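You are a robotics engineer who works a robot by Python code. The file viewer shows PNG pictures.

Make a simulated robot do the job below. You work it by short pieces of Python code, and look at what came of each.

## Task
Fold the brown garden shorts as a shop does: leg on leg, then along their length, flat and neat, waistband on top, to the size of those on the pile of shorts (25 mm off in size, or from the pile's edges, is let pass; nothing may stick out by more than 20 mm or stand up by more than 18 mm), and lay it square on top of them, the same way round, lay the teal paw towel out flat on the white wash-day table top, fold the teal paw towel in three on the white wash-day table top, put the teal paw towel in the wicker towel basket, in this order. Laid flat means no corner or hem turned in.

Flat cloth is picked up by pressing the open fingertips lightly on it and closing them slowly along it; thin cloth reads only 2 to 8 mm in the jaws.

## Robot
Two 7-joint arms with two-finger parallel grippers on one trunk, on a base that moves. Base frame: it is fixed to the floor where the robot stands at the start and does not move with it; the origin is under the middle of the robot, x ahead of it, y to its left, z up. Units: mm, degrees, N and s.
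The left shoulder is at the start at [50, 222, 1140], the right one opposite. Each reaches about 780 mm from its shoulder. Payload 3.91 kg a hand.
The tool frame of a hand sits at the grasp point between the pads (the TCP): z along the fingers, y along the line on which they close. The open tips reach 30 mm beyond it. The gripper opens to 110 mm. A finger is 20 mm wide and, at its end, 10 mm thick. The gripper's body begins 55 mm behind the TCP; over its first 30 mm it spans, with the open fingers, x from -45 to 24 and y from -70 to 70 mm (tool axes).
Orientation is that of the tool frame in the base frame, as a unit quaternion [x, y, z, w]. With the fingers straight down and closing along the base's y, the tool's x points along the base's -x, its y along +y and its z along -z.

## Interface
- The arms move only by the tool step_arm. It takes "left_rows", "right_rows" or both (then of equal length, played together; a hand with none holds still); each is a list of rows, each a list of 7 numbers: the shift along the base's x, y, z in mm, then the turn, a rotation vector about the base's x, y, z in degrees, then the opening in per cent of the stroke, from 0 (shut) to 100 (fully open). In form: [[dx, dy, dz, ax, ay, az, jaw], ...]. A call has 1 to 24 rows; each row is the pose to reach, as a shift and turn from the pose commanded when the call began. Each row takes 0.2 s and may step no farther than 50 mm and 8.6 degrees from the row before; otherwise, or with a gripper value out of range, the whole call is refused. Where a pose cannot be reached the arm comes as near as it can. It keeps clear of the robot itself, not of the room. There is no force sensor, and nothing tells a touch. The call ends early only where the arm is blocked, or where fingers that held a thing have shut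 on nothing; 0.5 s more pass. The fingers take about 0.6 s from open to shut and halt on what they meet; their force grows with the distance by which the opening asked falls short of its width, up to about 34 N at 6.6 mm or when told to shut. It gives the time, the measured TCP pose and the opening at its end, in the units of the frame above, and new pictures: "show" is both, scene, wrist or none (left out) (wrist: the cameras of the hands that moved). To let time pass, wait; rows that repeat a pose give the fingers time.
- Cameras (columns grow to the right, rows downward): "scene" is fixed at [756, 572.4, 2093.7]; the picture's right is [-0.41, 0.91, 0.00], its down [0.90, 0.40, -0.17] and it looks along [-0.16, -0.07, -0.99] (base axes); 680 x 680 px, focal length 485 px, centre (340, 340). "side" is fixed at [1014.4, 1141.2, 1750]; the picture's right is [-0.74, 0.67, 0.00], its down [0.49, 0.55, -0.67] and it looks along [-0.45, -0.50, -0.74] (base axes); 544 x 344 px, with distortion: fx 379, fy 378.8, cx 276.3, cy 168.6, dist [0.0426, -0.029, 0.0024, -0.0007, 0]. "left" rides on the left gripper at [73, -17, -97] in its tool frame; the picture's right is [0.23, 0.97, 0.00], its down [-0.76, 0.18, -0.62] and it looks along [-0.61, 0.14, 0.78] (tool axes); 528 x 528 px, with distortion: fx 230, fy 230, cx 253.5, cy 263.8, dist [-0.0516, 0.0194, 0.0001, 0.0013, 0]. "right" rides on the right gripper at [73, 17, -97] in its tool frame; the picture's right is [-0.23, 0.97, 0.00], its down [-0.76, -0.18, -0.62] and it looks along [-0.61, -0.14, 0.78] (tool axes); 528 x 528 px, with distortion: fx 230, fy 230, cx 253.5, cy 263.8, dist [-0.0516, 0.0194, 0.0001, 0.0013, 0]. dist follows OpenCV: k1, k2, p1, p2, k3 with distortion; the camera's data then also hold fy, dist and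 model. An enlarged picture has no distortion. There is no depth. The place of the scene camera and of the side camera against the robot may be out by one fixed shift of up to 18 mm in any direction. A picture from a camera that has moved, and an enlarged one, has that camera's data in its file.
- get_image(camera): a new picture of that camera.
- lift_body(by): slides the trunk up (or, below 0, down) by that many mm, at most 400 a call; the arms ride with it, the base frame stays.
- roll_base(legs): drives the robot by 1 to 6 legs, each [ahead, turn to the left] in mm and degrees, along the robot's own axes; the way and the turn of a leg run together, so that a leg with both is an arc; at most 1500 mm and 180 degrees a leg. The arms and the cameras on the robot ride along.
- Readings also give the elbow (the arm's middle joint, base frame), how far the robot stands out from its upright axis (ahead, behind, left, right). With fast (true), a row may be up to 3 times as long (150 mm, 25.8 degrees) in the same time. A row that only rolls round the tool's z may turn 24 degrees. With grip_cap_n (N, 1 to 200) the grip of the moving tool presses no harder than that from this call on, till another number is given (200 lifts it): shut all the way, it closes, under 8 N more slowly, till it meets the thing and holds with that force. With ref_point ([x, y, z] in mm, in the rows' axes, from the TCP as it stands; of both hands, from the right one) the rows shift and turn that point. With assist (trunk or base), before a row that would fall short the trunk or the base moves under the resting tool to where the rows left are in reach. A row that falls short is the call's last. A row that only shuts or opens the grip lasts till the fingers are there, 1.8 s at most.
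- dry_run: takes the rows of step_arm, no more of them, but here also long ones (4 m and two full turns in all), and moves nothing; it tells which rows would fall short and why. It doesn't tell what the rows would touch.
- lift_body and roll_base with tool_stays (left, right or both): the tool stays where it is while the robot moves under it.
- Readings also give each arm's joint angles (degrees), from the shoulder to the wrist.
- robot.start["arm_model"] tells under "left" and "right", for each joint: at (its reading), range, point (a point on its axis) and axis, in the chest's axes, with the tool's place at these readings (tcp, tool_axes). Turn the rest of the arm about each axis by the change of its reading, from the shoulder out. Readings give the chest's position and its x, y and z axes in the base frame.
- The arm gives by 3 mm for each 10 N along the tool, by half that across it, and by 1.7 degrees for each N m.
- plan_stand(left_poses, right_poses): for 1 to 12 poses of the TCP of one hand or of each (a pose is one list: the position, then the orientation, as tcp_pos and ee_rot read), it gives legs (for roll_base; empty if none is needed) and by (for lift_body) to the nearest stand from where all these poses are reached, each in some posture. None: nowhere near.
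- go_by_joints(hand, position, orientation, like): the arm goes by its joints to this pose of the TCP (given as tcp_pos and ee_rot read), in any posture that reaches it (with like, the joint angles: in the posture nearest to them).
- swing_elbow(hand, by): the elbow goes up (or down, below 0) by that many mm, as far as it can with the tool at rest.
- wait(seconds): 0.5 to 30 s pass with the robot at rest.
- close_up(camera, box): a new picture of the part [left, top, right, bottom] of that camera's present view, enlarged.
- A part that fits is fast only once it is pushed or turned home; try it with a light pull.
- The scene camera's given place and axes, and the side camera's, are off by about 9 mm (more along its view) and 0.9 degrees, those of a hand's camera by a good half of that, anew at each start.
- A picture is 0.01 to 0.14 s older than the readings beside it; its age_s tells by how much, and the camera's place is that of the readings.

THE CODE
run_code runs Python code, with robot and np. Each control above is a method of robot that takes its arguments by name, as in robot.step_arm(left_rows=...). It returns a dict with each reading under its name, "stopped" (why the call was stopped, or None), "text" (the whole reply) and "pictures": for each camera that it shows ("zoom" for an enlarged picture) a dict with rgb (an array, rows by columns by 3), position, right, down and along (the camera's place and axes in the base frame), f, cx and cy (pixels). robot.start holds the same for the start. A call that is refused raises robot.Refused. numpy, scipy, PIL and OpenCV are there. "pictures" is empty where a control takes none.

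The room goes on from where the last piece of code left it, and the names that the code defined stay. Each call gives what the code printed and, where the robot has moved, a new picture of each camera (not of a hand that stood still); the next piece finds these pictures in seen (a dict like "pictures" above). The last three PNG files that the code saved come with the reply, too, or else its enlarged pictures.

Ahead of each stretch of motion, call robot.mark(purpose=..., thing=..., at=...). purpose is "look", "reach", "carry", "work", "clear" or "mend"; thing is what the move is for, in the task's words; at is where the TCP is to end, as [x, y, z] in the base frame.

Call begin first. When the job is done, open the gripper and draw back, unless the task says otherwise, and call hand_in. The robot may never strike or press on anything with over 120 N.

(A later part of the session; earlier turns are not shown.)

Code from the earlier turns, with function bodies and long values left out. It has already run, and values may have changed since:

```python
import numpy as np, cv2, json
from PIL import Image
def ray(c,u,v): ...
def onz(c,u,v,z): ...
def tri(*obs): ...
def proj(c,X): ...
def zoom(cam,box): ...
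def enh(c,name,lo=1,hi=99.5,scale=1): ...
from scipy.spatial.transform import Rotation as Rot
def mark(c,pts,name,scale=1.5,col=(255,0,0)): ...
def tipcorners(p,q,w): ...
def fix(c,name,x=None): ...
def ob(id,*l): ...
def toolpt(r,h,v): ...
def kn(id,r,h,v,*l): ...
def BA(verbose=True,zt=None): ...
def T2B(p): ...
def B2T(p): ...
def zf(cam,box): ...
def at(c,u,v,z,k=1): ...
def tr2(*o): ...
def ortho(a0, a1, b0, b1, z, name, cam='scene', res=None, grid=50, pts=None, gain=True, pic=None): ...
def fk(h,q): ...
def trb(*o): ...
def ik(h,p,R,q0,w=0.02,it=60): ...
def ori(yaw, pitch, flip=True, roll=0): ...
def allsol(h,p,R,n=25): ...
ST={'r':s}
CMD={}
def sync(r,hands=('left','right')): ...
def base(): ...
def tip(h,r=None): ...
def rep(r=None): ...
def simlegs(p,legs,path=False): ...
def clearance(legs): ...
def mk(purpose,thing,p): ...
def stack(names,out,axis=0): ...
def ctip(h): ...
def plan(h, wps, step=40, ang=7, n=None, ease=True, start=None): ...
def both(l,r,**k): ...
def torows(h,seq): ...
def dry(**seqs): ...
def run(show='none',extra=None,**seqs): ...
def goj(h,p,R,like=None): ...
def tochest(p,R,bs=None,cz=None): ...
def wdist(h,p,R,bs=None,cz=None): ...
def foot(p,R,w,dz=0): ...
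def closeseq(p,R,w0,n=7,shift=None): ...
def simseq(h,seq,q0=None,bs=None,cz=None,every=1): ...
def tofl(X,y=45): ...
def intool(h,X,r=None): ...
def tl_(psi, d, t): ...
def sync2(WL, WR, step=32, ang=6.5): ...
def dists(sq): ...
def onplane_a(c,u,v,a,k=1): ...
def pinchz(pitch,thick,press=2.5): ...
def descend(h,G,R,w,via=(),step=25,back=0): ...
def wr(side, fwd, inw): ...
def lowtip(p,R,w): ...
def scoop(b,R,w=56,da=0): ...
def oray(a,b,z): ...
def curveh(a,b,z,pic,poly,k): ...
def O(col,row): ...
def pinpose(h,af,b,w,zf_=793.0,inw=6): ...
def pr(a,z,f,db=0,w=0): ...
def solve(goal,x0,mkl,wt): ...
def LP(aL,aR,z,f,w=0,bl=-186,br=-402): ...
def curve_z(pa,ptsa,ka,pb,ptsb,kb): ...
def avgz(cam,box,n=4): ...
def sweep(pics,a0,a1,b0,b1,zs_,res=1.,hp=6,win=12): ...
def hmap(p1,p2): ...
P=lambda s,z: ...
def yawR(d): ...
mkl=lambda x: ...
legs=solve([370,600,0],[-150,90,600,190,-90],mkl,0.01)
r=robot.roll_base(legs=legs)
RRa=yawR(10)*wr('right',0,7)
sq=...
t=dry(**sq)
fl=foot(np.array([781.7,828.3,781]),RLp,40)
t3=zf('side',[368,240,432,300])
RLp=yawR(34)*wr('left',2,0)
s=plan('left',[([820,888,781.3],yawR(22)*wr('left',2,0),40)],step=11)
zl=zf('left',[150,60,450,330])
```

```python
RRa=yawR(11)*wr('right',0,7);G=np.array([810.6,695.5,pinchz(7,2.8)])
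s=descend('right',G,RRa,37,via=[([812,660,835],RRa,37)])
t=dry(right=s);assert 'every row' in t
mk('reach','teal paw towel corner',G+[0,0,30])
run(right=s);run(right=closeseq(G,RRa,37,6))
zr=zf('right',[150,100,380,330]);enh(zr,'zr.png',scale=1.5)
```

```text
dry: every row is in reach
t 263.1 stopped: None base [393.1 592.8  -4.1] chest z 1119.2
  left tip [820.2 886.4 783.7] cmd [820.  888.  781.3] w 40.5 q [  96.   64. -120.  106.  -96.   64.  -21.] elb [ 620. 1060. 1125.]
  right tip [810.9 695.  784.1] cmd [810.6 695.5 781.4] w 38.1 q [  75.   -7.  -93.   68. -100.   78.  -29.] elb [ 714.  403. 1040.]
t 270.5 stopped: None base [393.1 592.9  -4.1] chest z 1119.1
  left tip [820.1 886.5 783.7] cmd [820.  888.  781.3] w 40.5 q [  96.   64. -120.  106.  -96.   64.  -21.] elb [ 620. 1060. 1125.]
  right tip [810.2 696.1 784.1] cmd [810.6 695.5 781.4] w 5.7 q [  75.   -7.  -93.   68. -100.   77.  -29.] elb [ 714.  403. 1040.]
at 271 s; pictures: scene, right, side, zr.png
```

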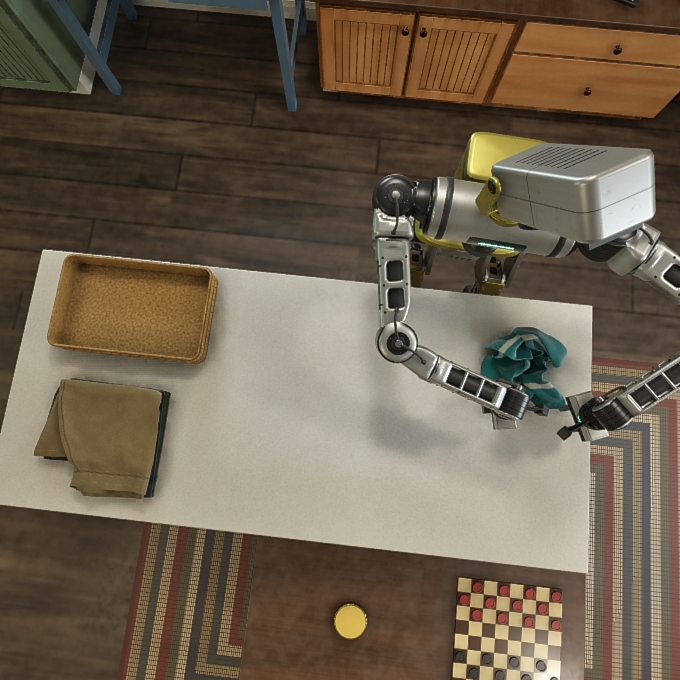

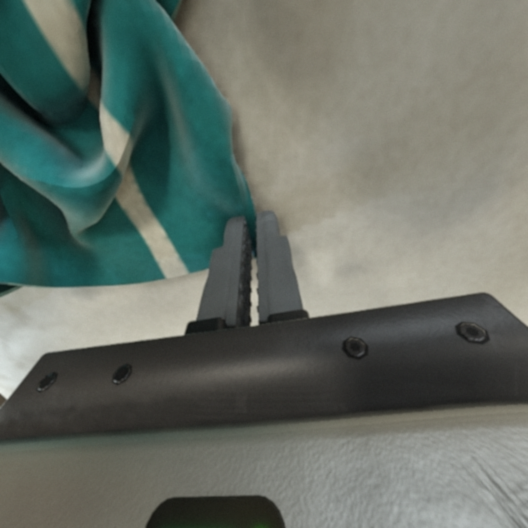

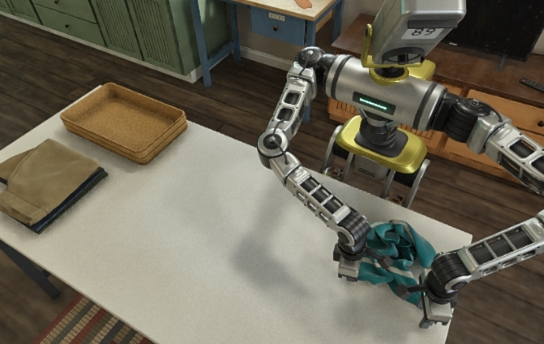

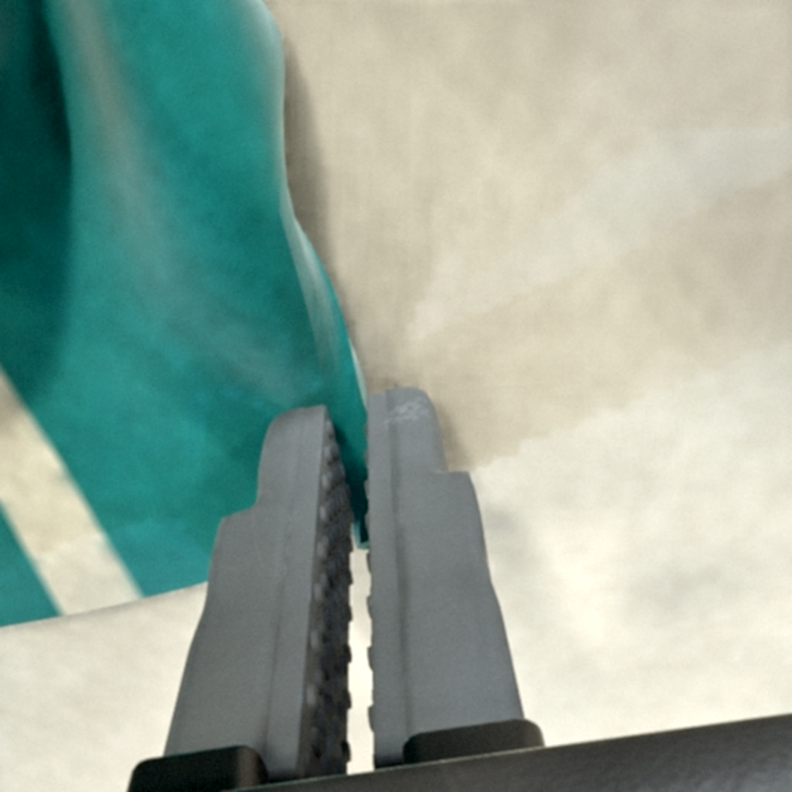

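```python
mk('work','spread the teal paw towel',[808,630,850])
s=plan('right',[([811,685,800],None,0),([808,632,815],wr('right',0,10),0)],step=18)
run(right=s)
zl=zf('left',[200,20,528,330]);enh(zl,'zl.png',scale=1.9)
_=ortho(560,880,590,950,785,'t.png',res=0.36)
```

```text
t 272.2 stopped: None base [393.1 592.9  -4. ] chest z 1119.1
  left tip [820.2 886.6 783.6] cmd [820.  888.  781.3] w 40.5 q [  96.   64. -120.  106.  -96.   64.  -21.] elb [ 620. 1060. 1125.]
  right tip [808.  631.6 815.7] cmd [808. 632. 815.] w 3.2 q [  77.    9.  -90.   87. -100.   78.  -16.] elb [ 715.  321. 1050.]
t.png a=880-0.360*row, b=950-0.360*col
at 272 s; pictures: scene, right, side, zl.png, t.png
```

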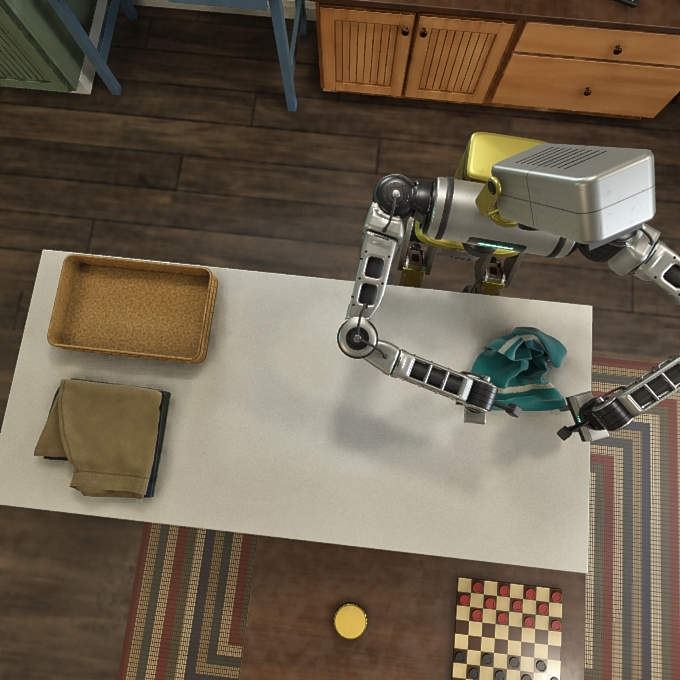

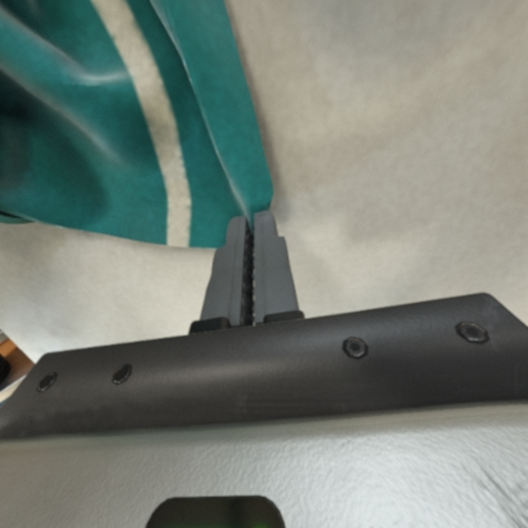

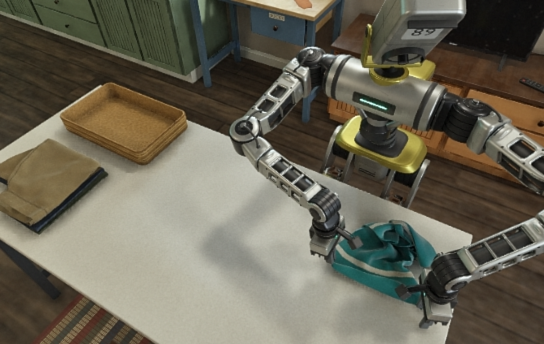

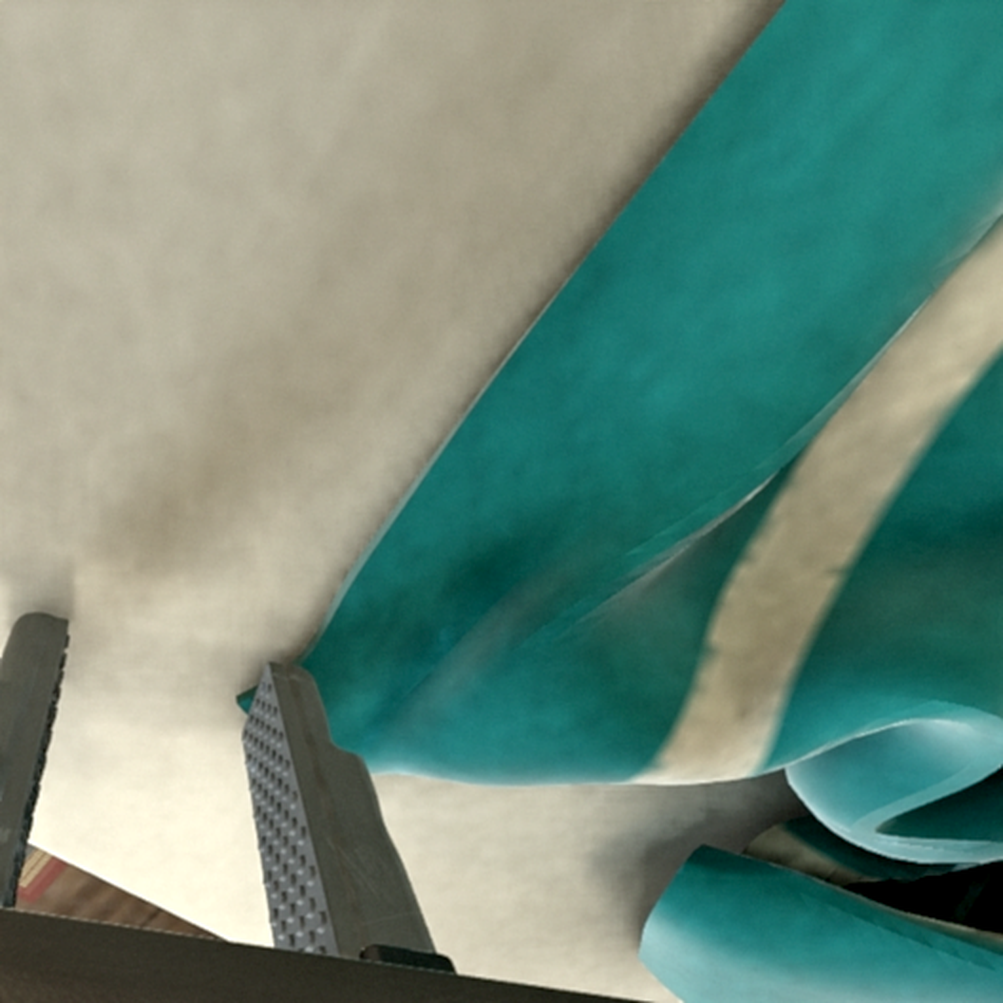

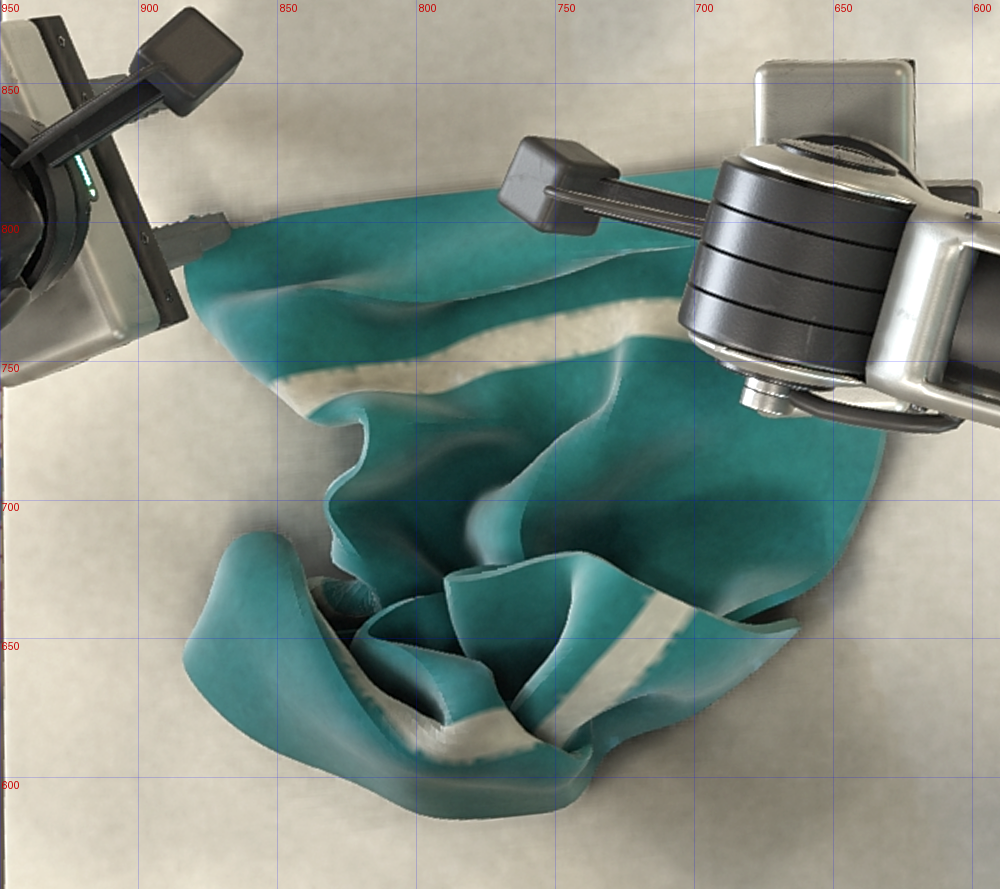

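```python
zr=zf('right',[200,150,320,270]);enh(zr,'zr.png',scale=1.7)
t3=zf('side',[305,235,355,285]);mark(t3,T2B([tip('right')]),'t3.png',2.5)
```

```text
at 272 s; pictures: zr.png, t3.png
```

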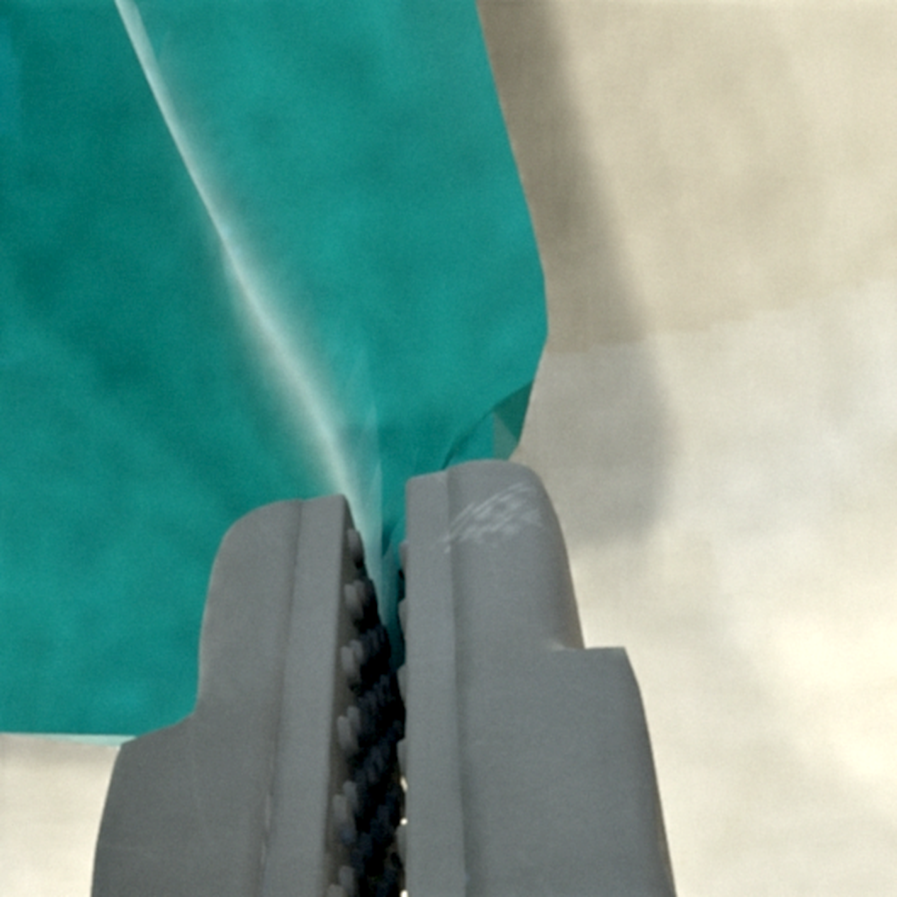

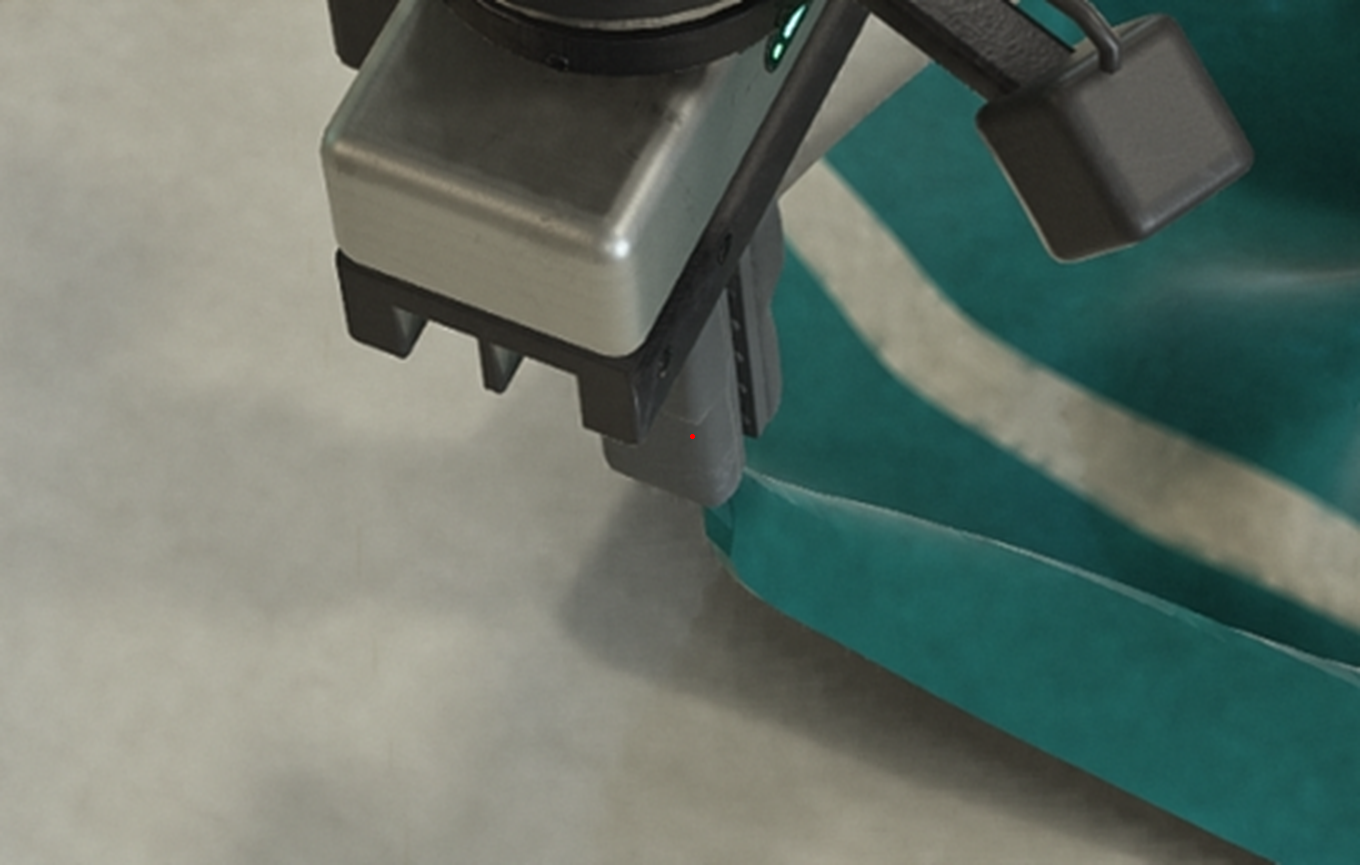

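```python
def padpt(h,pic,u,v,k,yoff=0):
    o,d=ray(pic,u/k,v/k) if isinstance(ray(pic,u/k,v/k),tuple) else (np.array(pic['position']),ray(pic,u/k,v/k))
    r=ST['r'];R=Rot.from_quat(r[h+'_ee_rot']);p=np.array(r[h+'_tcp_pos'])
    o=R.inv().apply(np.array(o)-p);d=R.inv().apply(d);t=(yoff-o[1])/d[1];return (o+t*d).round(1)
for n,u,v,y in[('near pad inner tip',343,497,-1.6),('far pad inner tip',408,480,1.6),('ridge',378,565,0),('ridge',390,615,0),('ridge',398,660,0),('ridge',398,660,1.6),('gap',403,790,1.6),('gap',403,790,-1.6)]:
    print(n,padpt('right',zr,u,v,1.7,y))
zr=zf('right',[235,205,275,275]);g=zr['rgb'].astype(float);Image.fromarray((np.clip(g/70,0,1)**.7*255).astype(np.uint8)).resize((900,900),Image.LANCZOS).save('zr2.png')
```

```text
near pad inner tip [13.  -1.6 25.3]
far pad inner tip [ 4.7  1.6 43.1]
ridge [ 8.1  0.  22.8]
ridge [ 4.  -0.  22.2]
ridge [ 1.2  0.  20.1]
ridge [8.2 1.6 8.7]
gap [ 6.6  1.6 -4.2]
gap [-7.7 -1.6 15.6]
at 272 s; pictures: zr2.png
```

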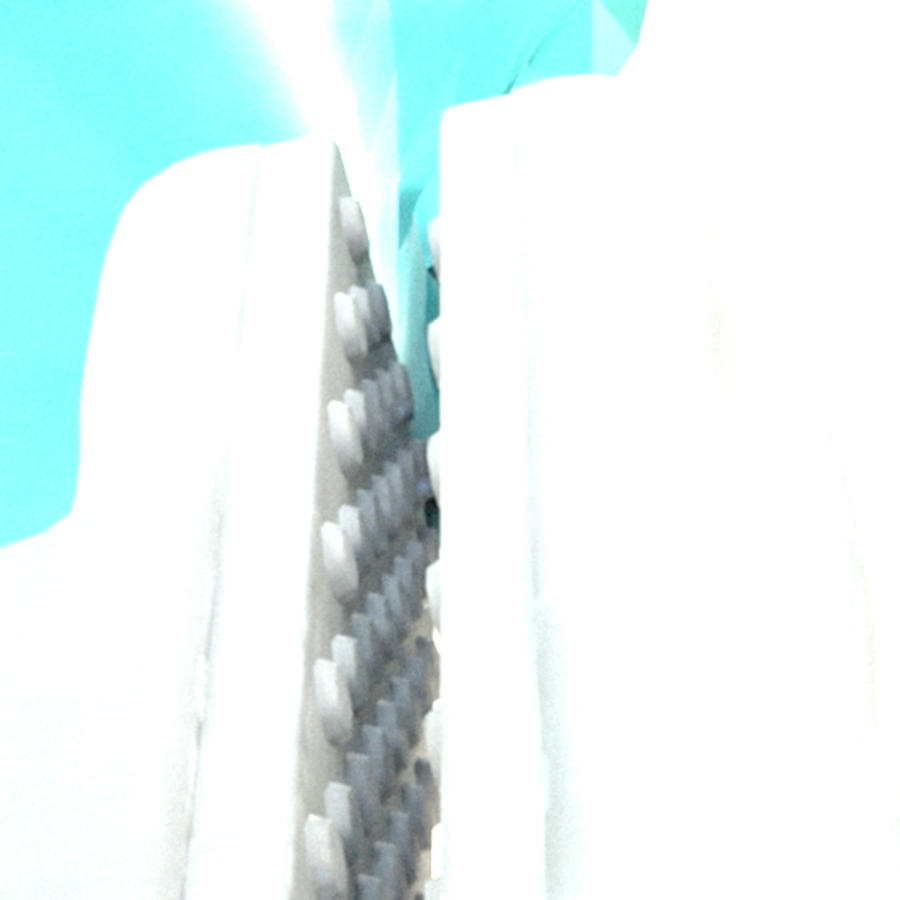

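```python
mk('mend','teal paw towel corner',[800,640,845])
RR0=wr('right',0,5);RL0=yawR(22)*wr('left',0,3)
pl=ctip('left');Rl=CMD['left'][1]
sR=[(np.array(p,float),RR0 if i else wr('right',0,7.5),w) for i,(p,w) in enumerate([((808,636,806),0),((808,640,794),0),((808,640,790),14),((806,640,795),34),((803,640,806),54),((800,640,818),54)])]
sL=[(pl,Rl,40)]*2+[(pl+[0,0,7],Rl,40),(np.array([814,880,805.]),RL0,46),(np.array([798,869,818.]),RL0,54),(np.array([790,864,822.]),RL0,54)]
run(left=sL,right=sR)
zl=zf('left',[150,60,450,330]);zr=zf('right',[80,60,380,330])
enh(zl,'zl.png',scale=1.7);enh(zr,'zr.png',scale=1.7)
_=ortho(560,880,590,950,785,'t.png',res=0.36)
```

```text
t 273.9 stopped: None base [393.1 592.9  -4.1] chest z 1119.0
  left tip [790.  864.  822.5] cmd [790. 864. 822.] w 54.3 q [ 100.   69. -118.  116.  -94.   69.  -17.] elb [ 597. 1074. 1132.]
  right tip [800.2 639.9 817.6] cmd [800. 640. 818.] w 54.3 q [  78.    4.  -92.   85. -100.   82.  -12.] elb [ 720.  345. 1058.]
t.png a=880-0.360*row, b=950-0.360*col
at 274 s; pictures: scene, right, left, side, zl.png, zr.png, t.png
```

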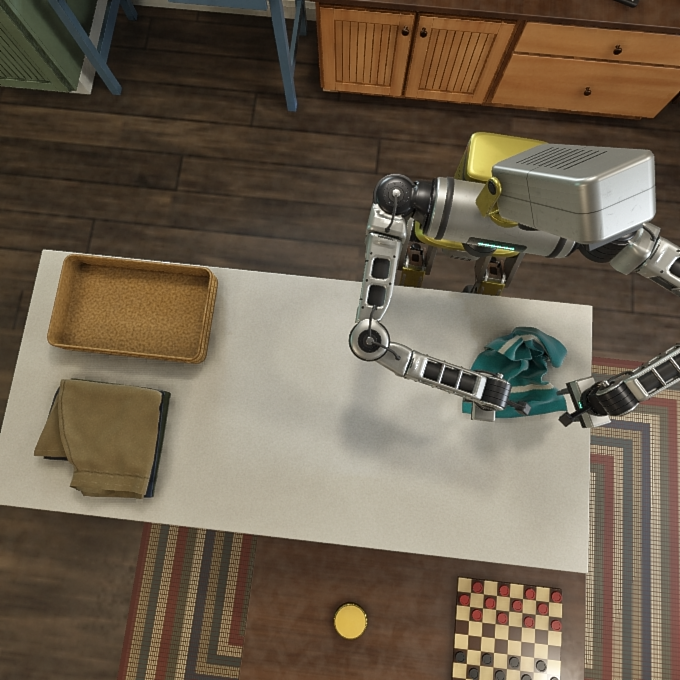

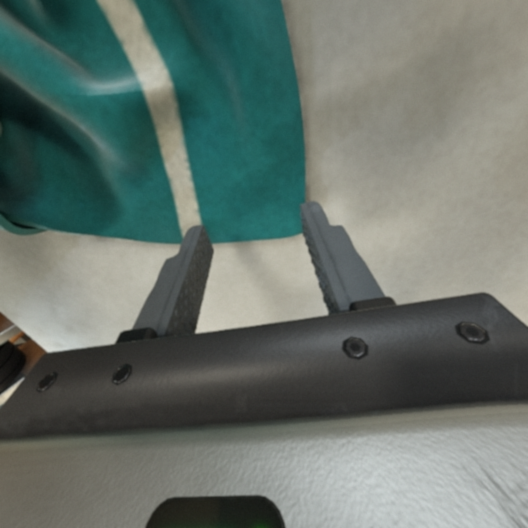

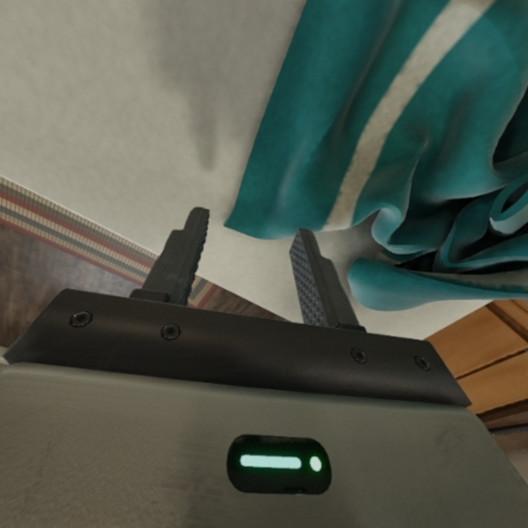

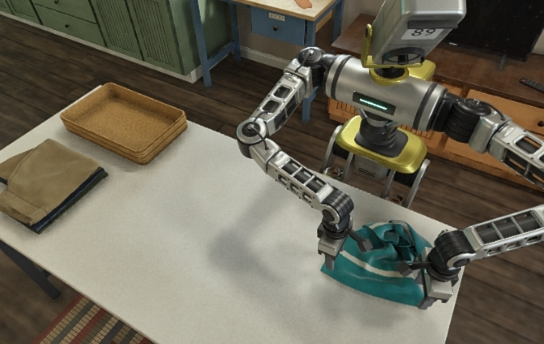

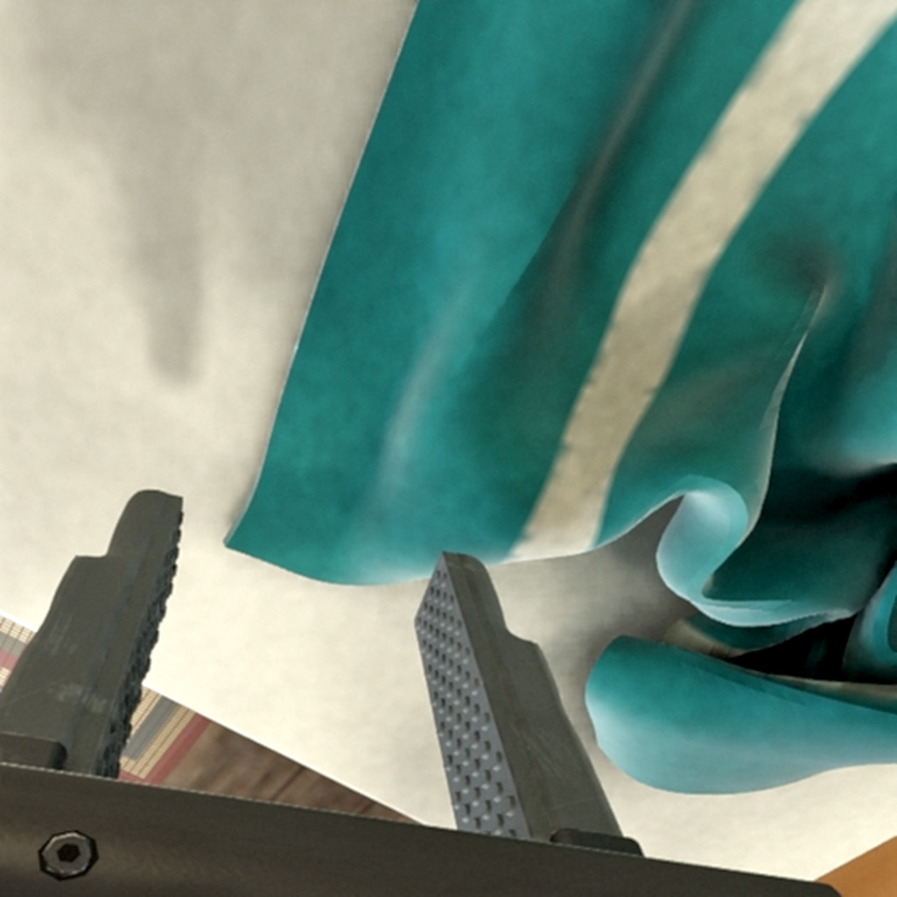

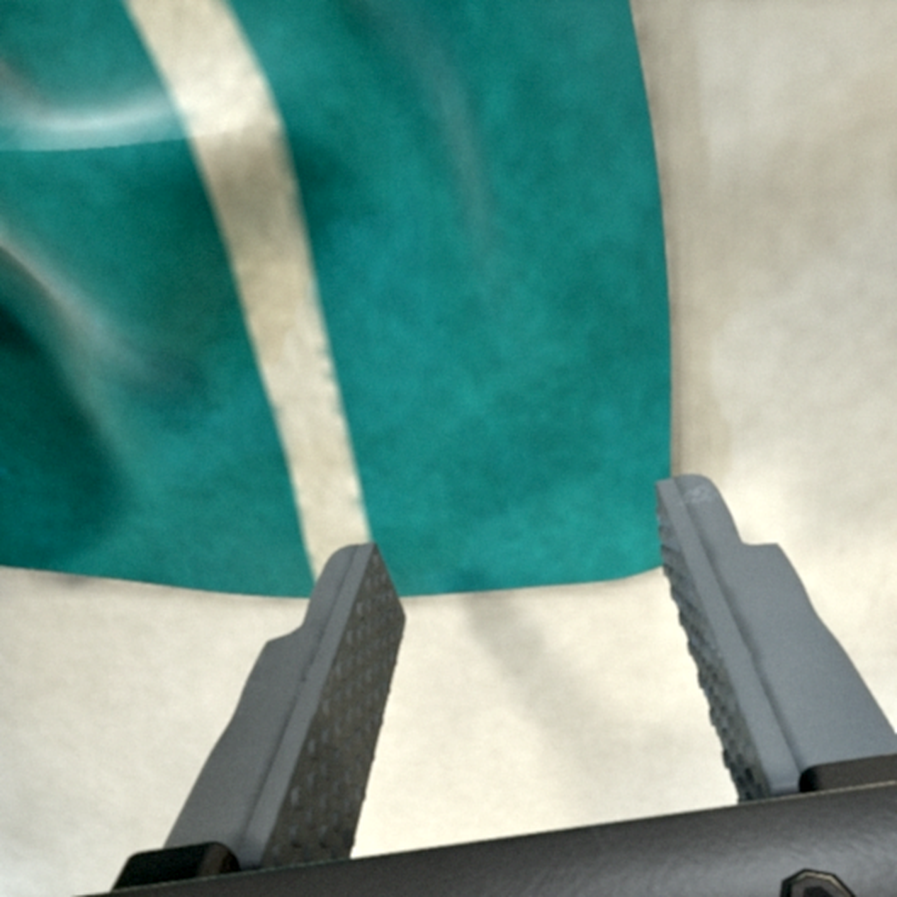

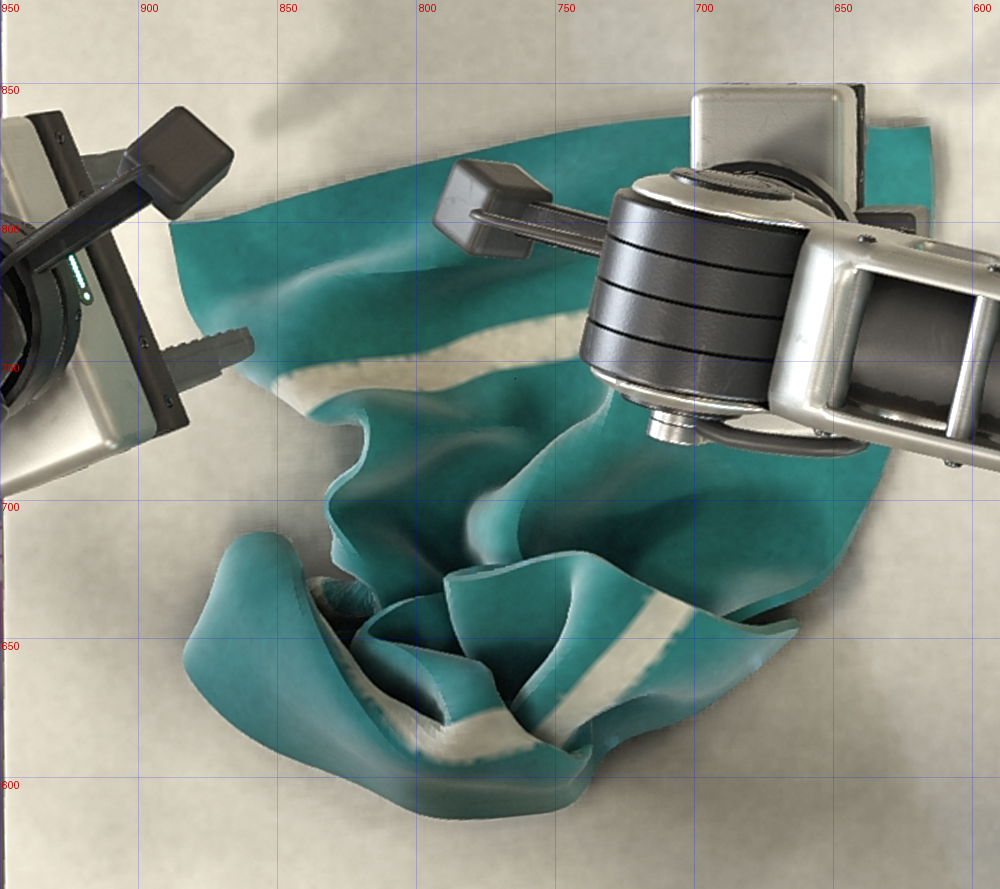

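```python
GL=np.array([785,860,781.0]);GR=np.array([816,634,781.1]);RL0=yawR(20)*wr('left',0,3)
mk('reach','teal paw towel corners',GR+[0,0,30])
sL=[(GL+d,RL0,54) for d in np.array([(3,2,36),(0,0,26),(0,0,14),(0,0,6),(0,0,2),(0,0,0)],float)]
sR=[(GR+d,RR0,54) for d in np.array([(-8,3,33),(-1,0,25),(0,0,14),(0,0,6),(0,0,2),(0,0,0)],float)]
run(left=sL,right=sR)
run(left=closeseq(GL,RL0,54,6),right=closeseq(GR,RR0,54,6))
zl=zf('left',[180,130,340,290]);zr=zf('right',[170,130,330,290])
enh(zl,'zl.png',scale=1.3);enh(zr,'zr.png',scale=1.3);stack(['zl.png','zr.png'],'z.png',1)
```

```text
t 275.6 stopped: None base [393.1 592.9  -4.1] chest z 1116.5
  left tip [785.6 859.5 783.3] cmd [785. 860. 781.] w 54.3 q [  98.   67. -122.  115.  -97.   63.  -17.] elb [ 609. 1067. 1123.]
  right tip [815.8 633.6 783.6] cmd [816.  634.  781.1] w 54.3 q [  76.    4.  -93.   80. -102.   78.  -17.] elb [ 716.  347. 1041.]
t 283.3 stopped: None base [393.1 592.9  -4. ] chest z 1116.3
  left tip [785.1 859.4 783.5] cmd [785. 860. 781.] w 8.6 q [  98.   67. -122.  115.  -97.   63.  -18.] elb [ 609. 1067. 1123.]
  right tip [815.5 634.4 783.8] cmd [816.  634.  781.1] w 8.1 q [  76.    4.  -93.   80. -102.   78.  -17.] elb [ 716.  346. 1041.]
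at 283 s; pictures: scene, right, left, side, z.png
```

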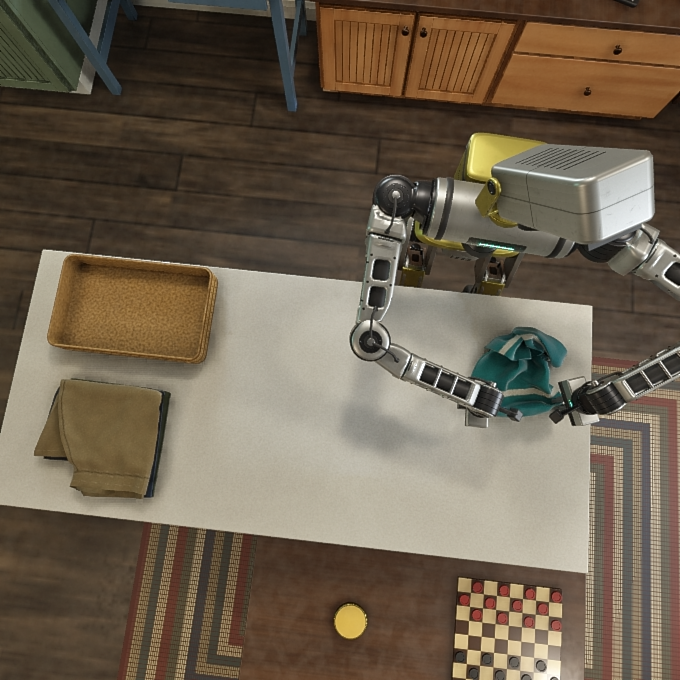

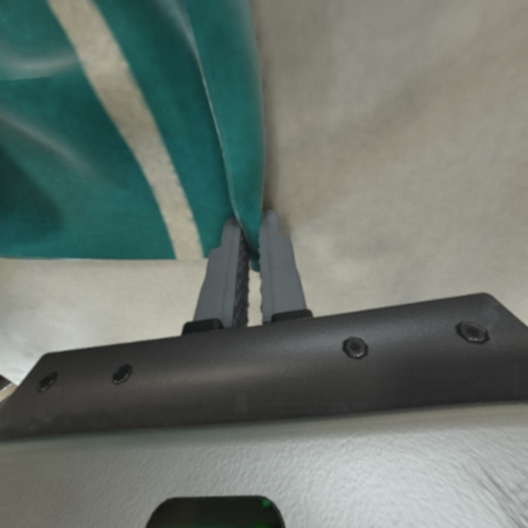

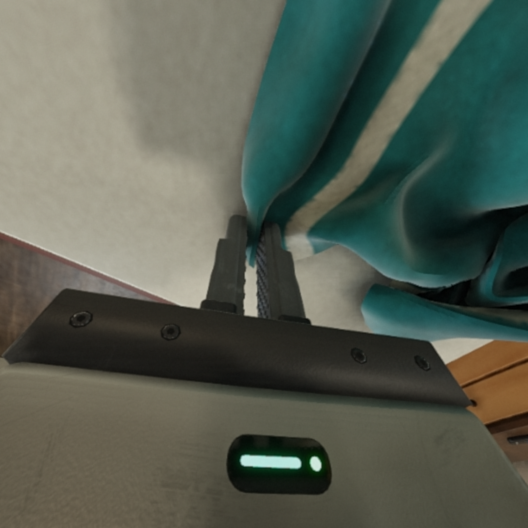

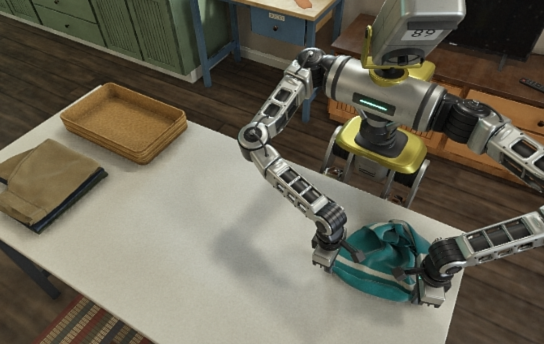

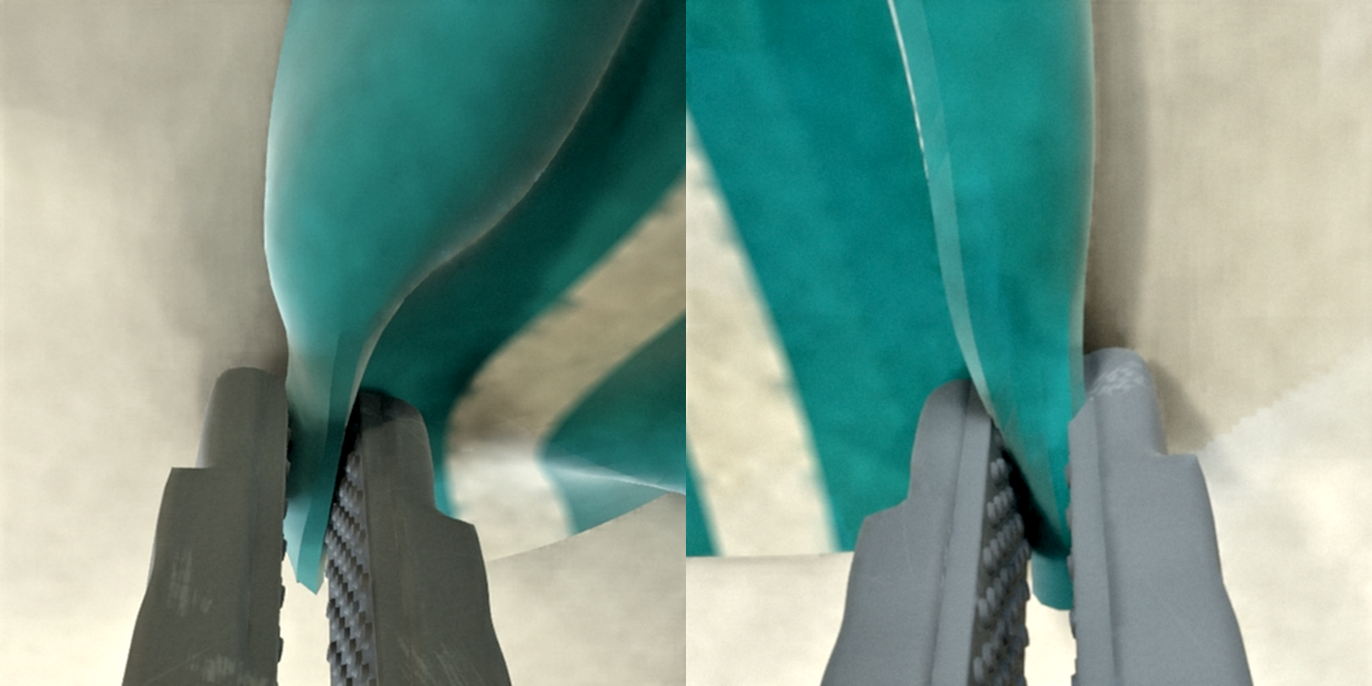

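```python
def TP(a,z,f,c=590,w=0,hw=114.5,inw=6,yl=0): return ([a,c+hw,z],yawR(yl)*wr('left',f,inw),w),([a,c-hw,z],wr('right',f,inw),w)
W=[(([788,856,830],RL0,0),([812,629,830],RR0,0)),TP(815,960,15,700,yl=10),TP(880,1130,38,630,yl=6),TP(990,1270,60,590,yl=6),TP(1070,1300,70,580,yl=6)]
sq=sync2([w[0] for w in W],[w[1] for w in W],step=30)
dists(sq);t=dry(**sq)
for h in sq: print(simseq(h,sq[h],every=4))
assert 'every row' in t
mk('work','spread the teal paw towel',[1042,695,1310])
run(**sq)
z2=zf('side',[130,60,400,344]);enh(z2,'z2.png',scale=2)
```

```text
[228, 228, 228, 229, 229, 229, 229, 229, 229, 229, 229, 229, 229, 229, 229, 229, 229, 229, 229, 229, 229, 229, 229, 229]
dry: every row is in reach
[[  99.   68. -122.  116.  -97.   65.  -17.    0.  179.  491.   10.]
 [ 112.   70. -114.  124.  -92.   76.  -18.    0.  164.  495.   36.]
 [ 122.   63. -106.  126.  -90.   81.  -16.    0.  181.  480.   75.]
 [ 129.   52. -100.  118.  -91.   83.  -15.    0.  205.  446.  122.]
 [ 134.   42.  -98.  105.  -97.   81.  -20.    0.  222.  406.  160.]
 [ 133.   32.  -99.   87. -108.   72.  -25.    0.  245.  362.  177.]
 [ 129.   25. -101.   73. -115.   63.  -28.    0.  268.  332.  171.]]
[[  77.    4.  -93.   81. -101.   80.  -16.    0.  340. -225.  -70.]
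 [  87.   12.  -87.   97. -100.   86.   -9.    0.  345. -264.  -13.]
 [  98.   20.  -80.  109.  -99.   92.   -7.    0.  333. -308.   42.]
 [ 106.   27.  -75.  107. -102.   93.  -17.    0.  312. -339.   82.]
 [ 113.   28.  -73.   97. -108.   88.  -29.    0.  298. -346.  110.]
 [ 115.   25.  -74.   80. -117.   76.  -40.    0.  300. -330.  122.]
 [ 113.   20.  -76.   66. -122.   63.  -47.    0.  312. -304.  118.]]
t 288.6 stopped: None base [393.1 592.9  -4.1] chest z 1119.2
  left tip [1070.4  694.1 1299.7] cmd [1070.   694.5 1300. ] w 5.4 q [ 128.   26. -100.   74. -116.   63.  -29.] elb [ 686.  906. 1286.]
  right tip [1070.4  465.5 1299.2] cmd [1070.   465.5 1300. ] w 4.6 q [ 112.   20.  -74.   67. -124.   64.  -47.] elb [ 685.  266. 1232.]
at 289 s; pictures: scene, right, left, side, z2.png
```

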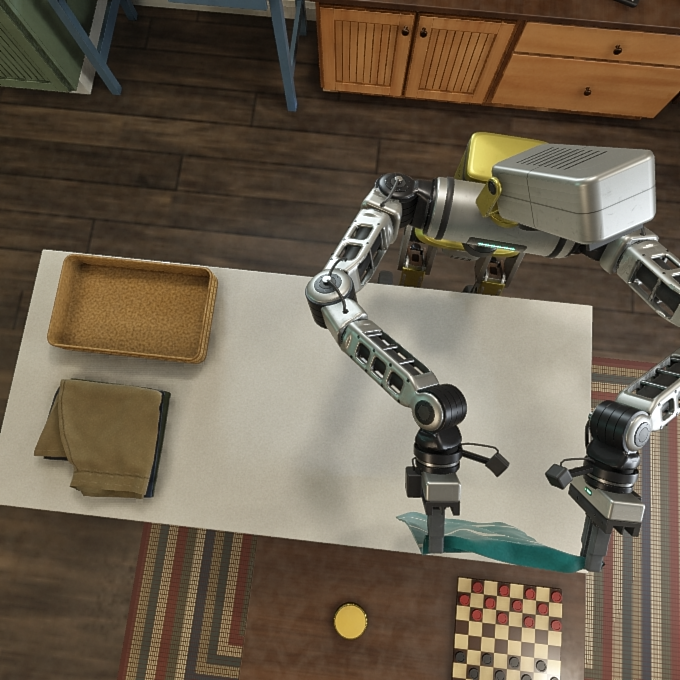

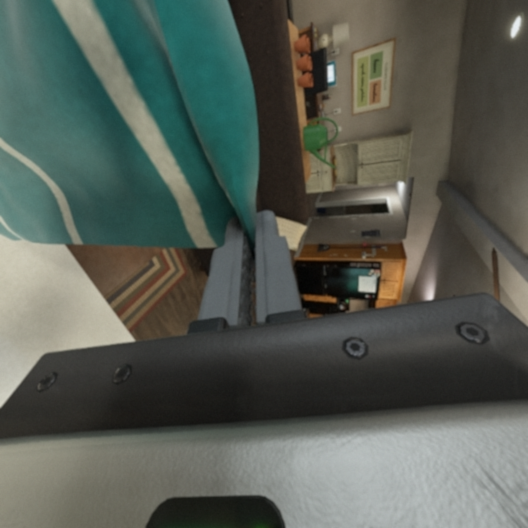

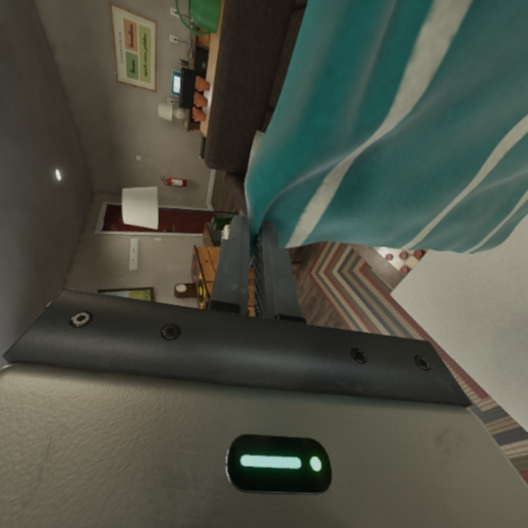

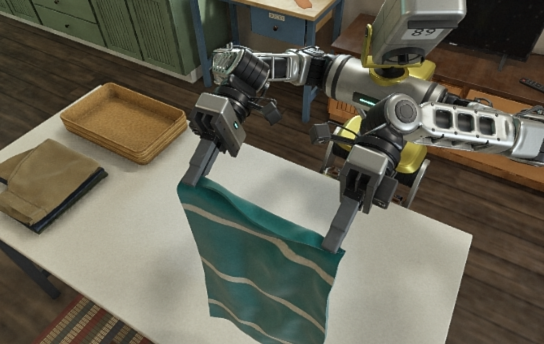

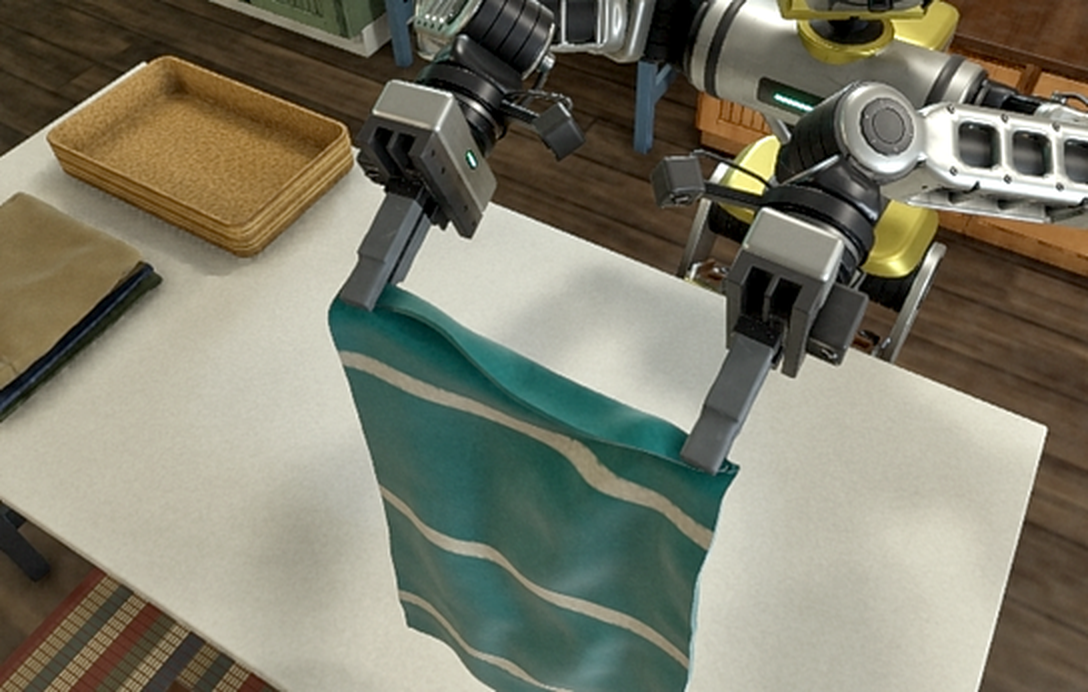

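```python
z1=zf('scene',[385,480,625,600]);enh(z1,'z1.png',scale=1.6)
z3=zf('side',[190,270,340,344]);enh(z3,'z3.png',scale=2)
z4=zf('side',[150,150,370,290]);enh(z4,'z4.png',scale=2)
```

```text
at 294 s; pictures: z1.png, z3.png, z4.png
```

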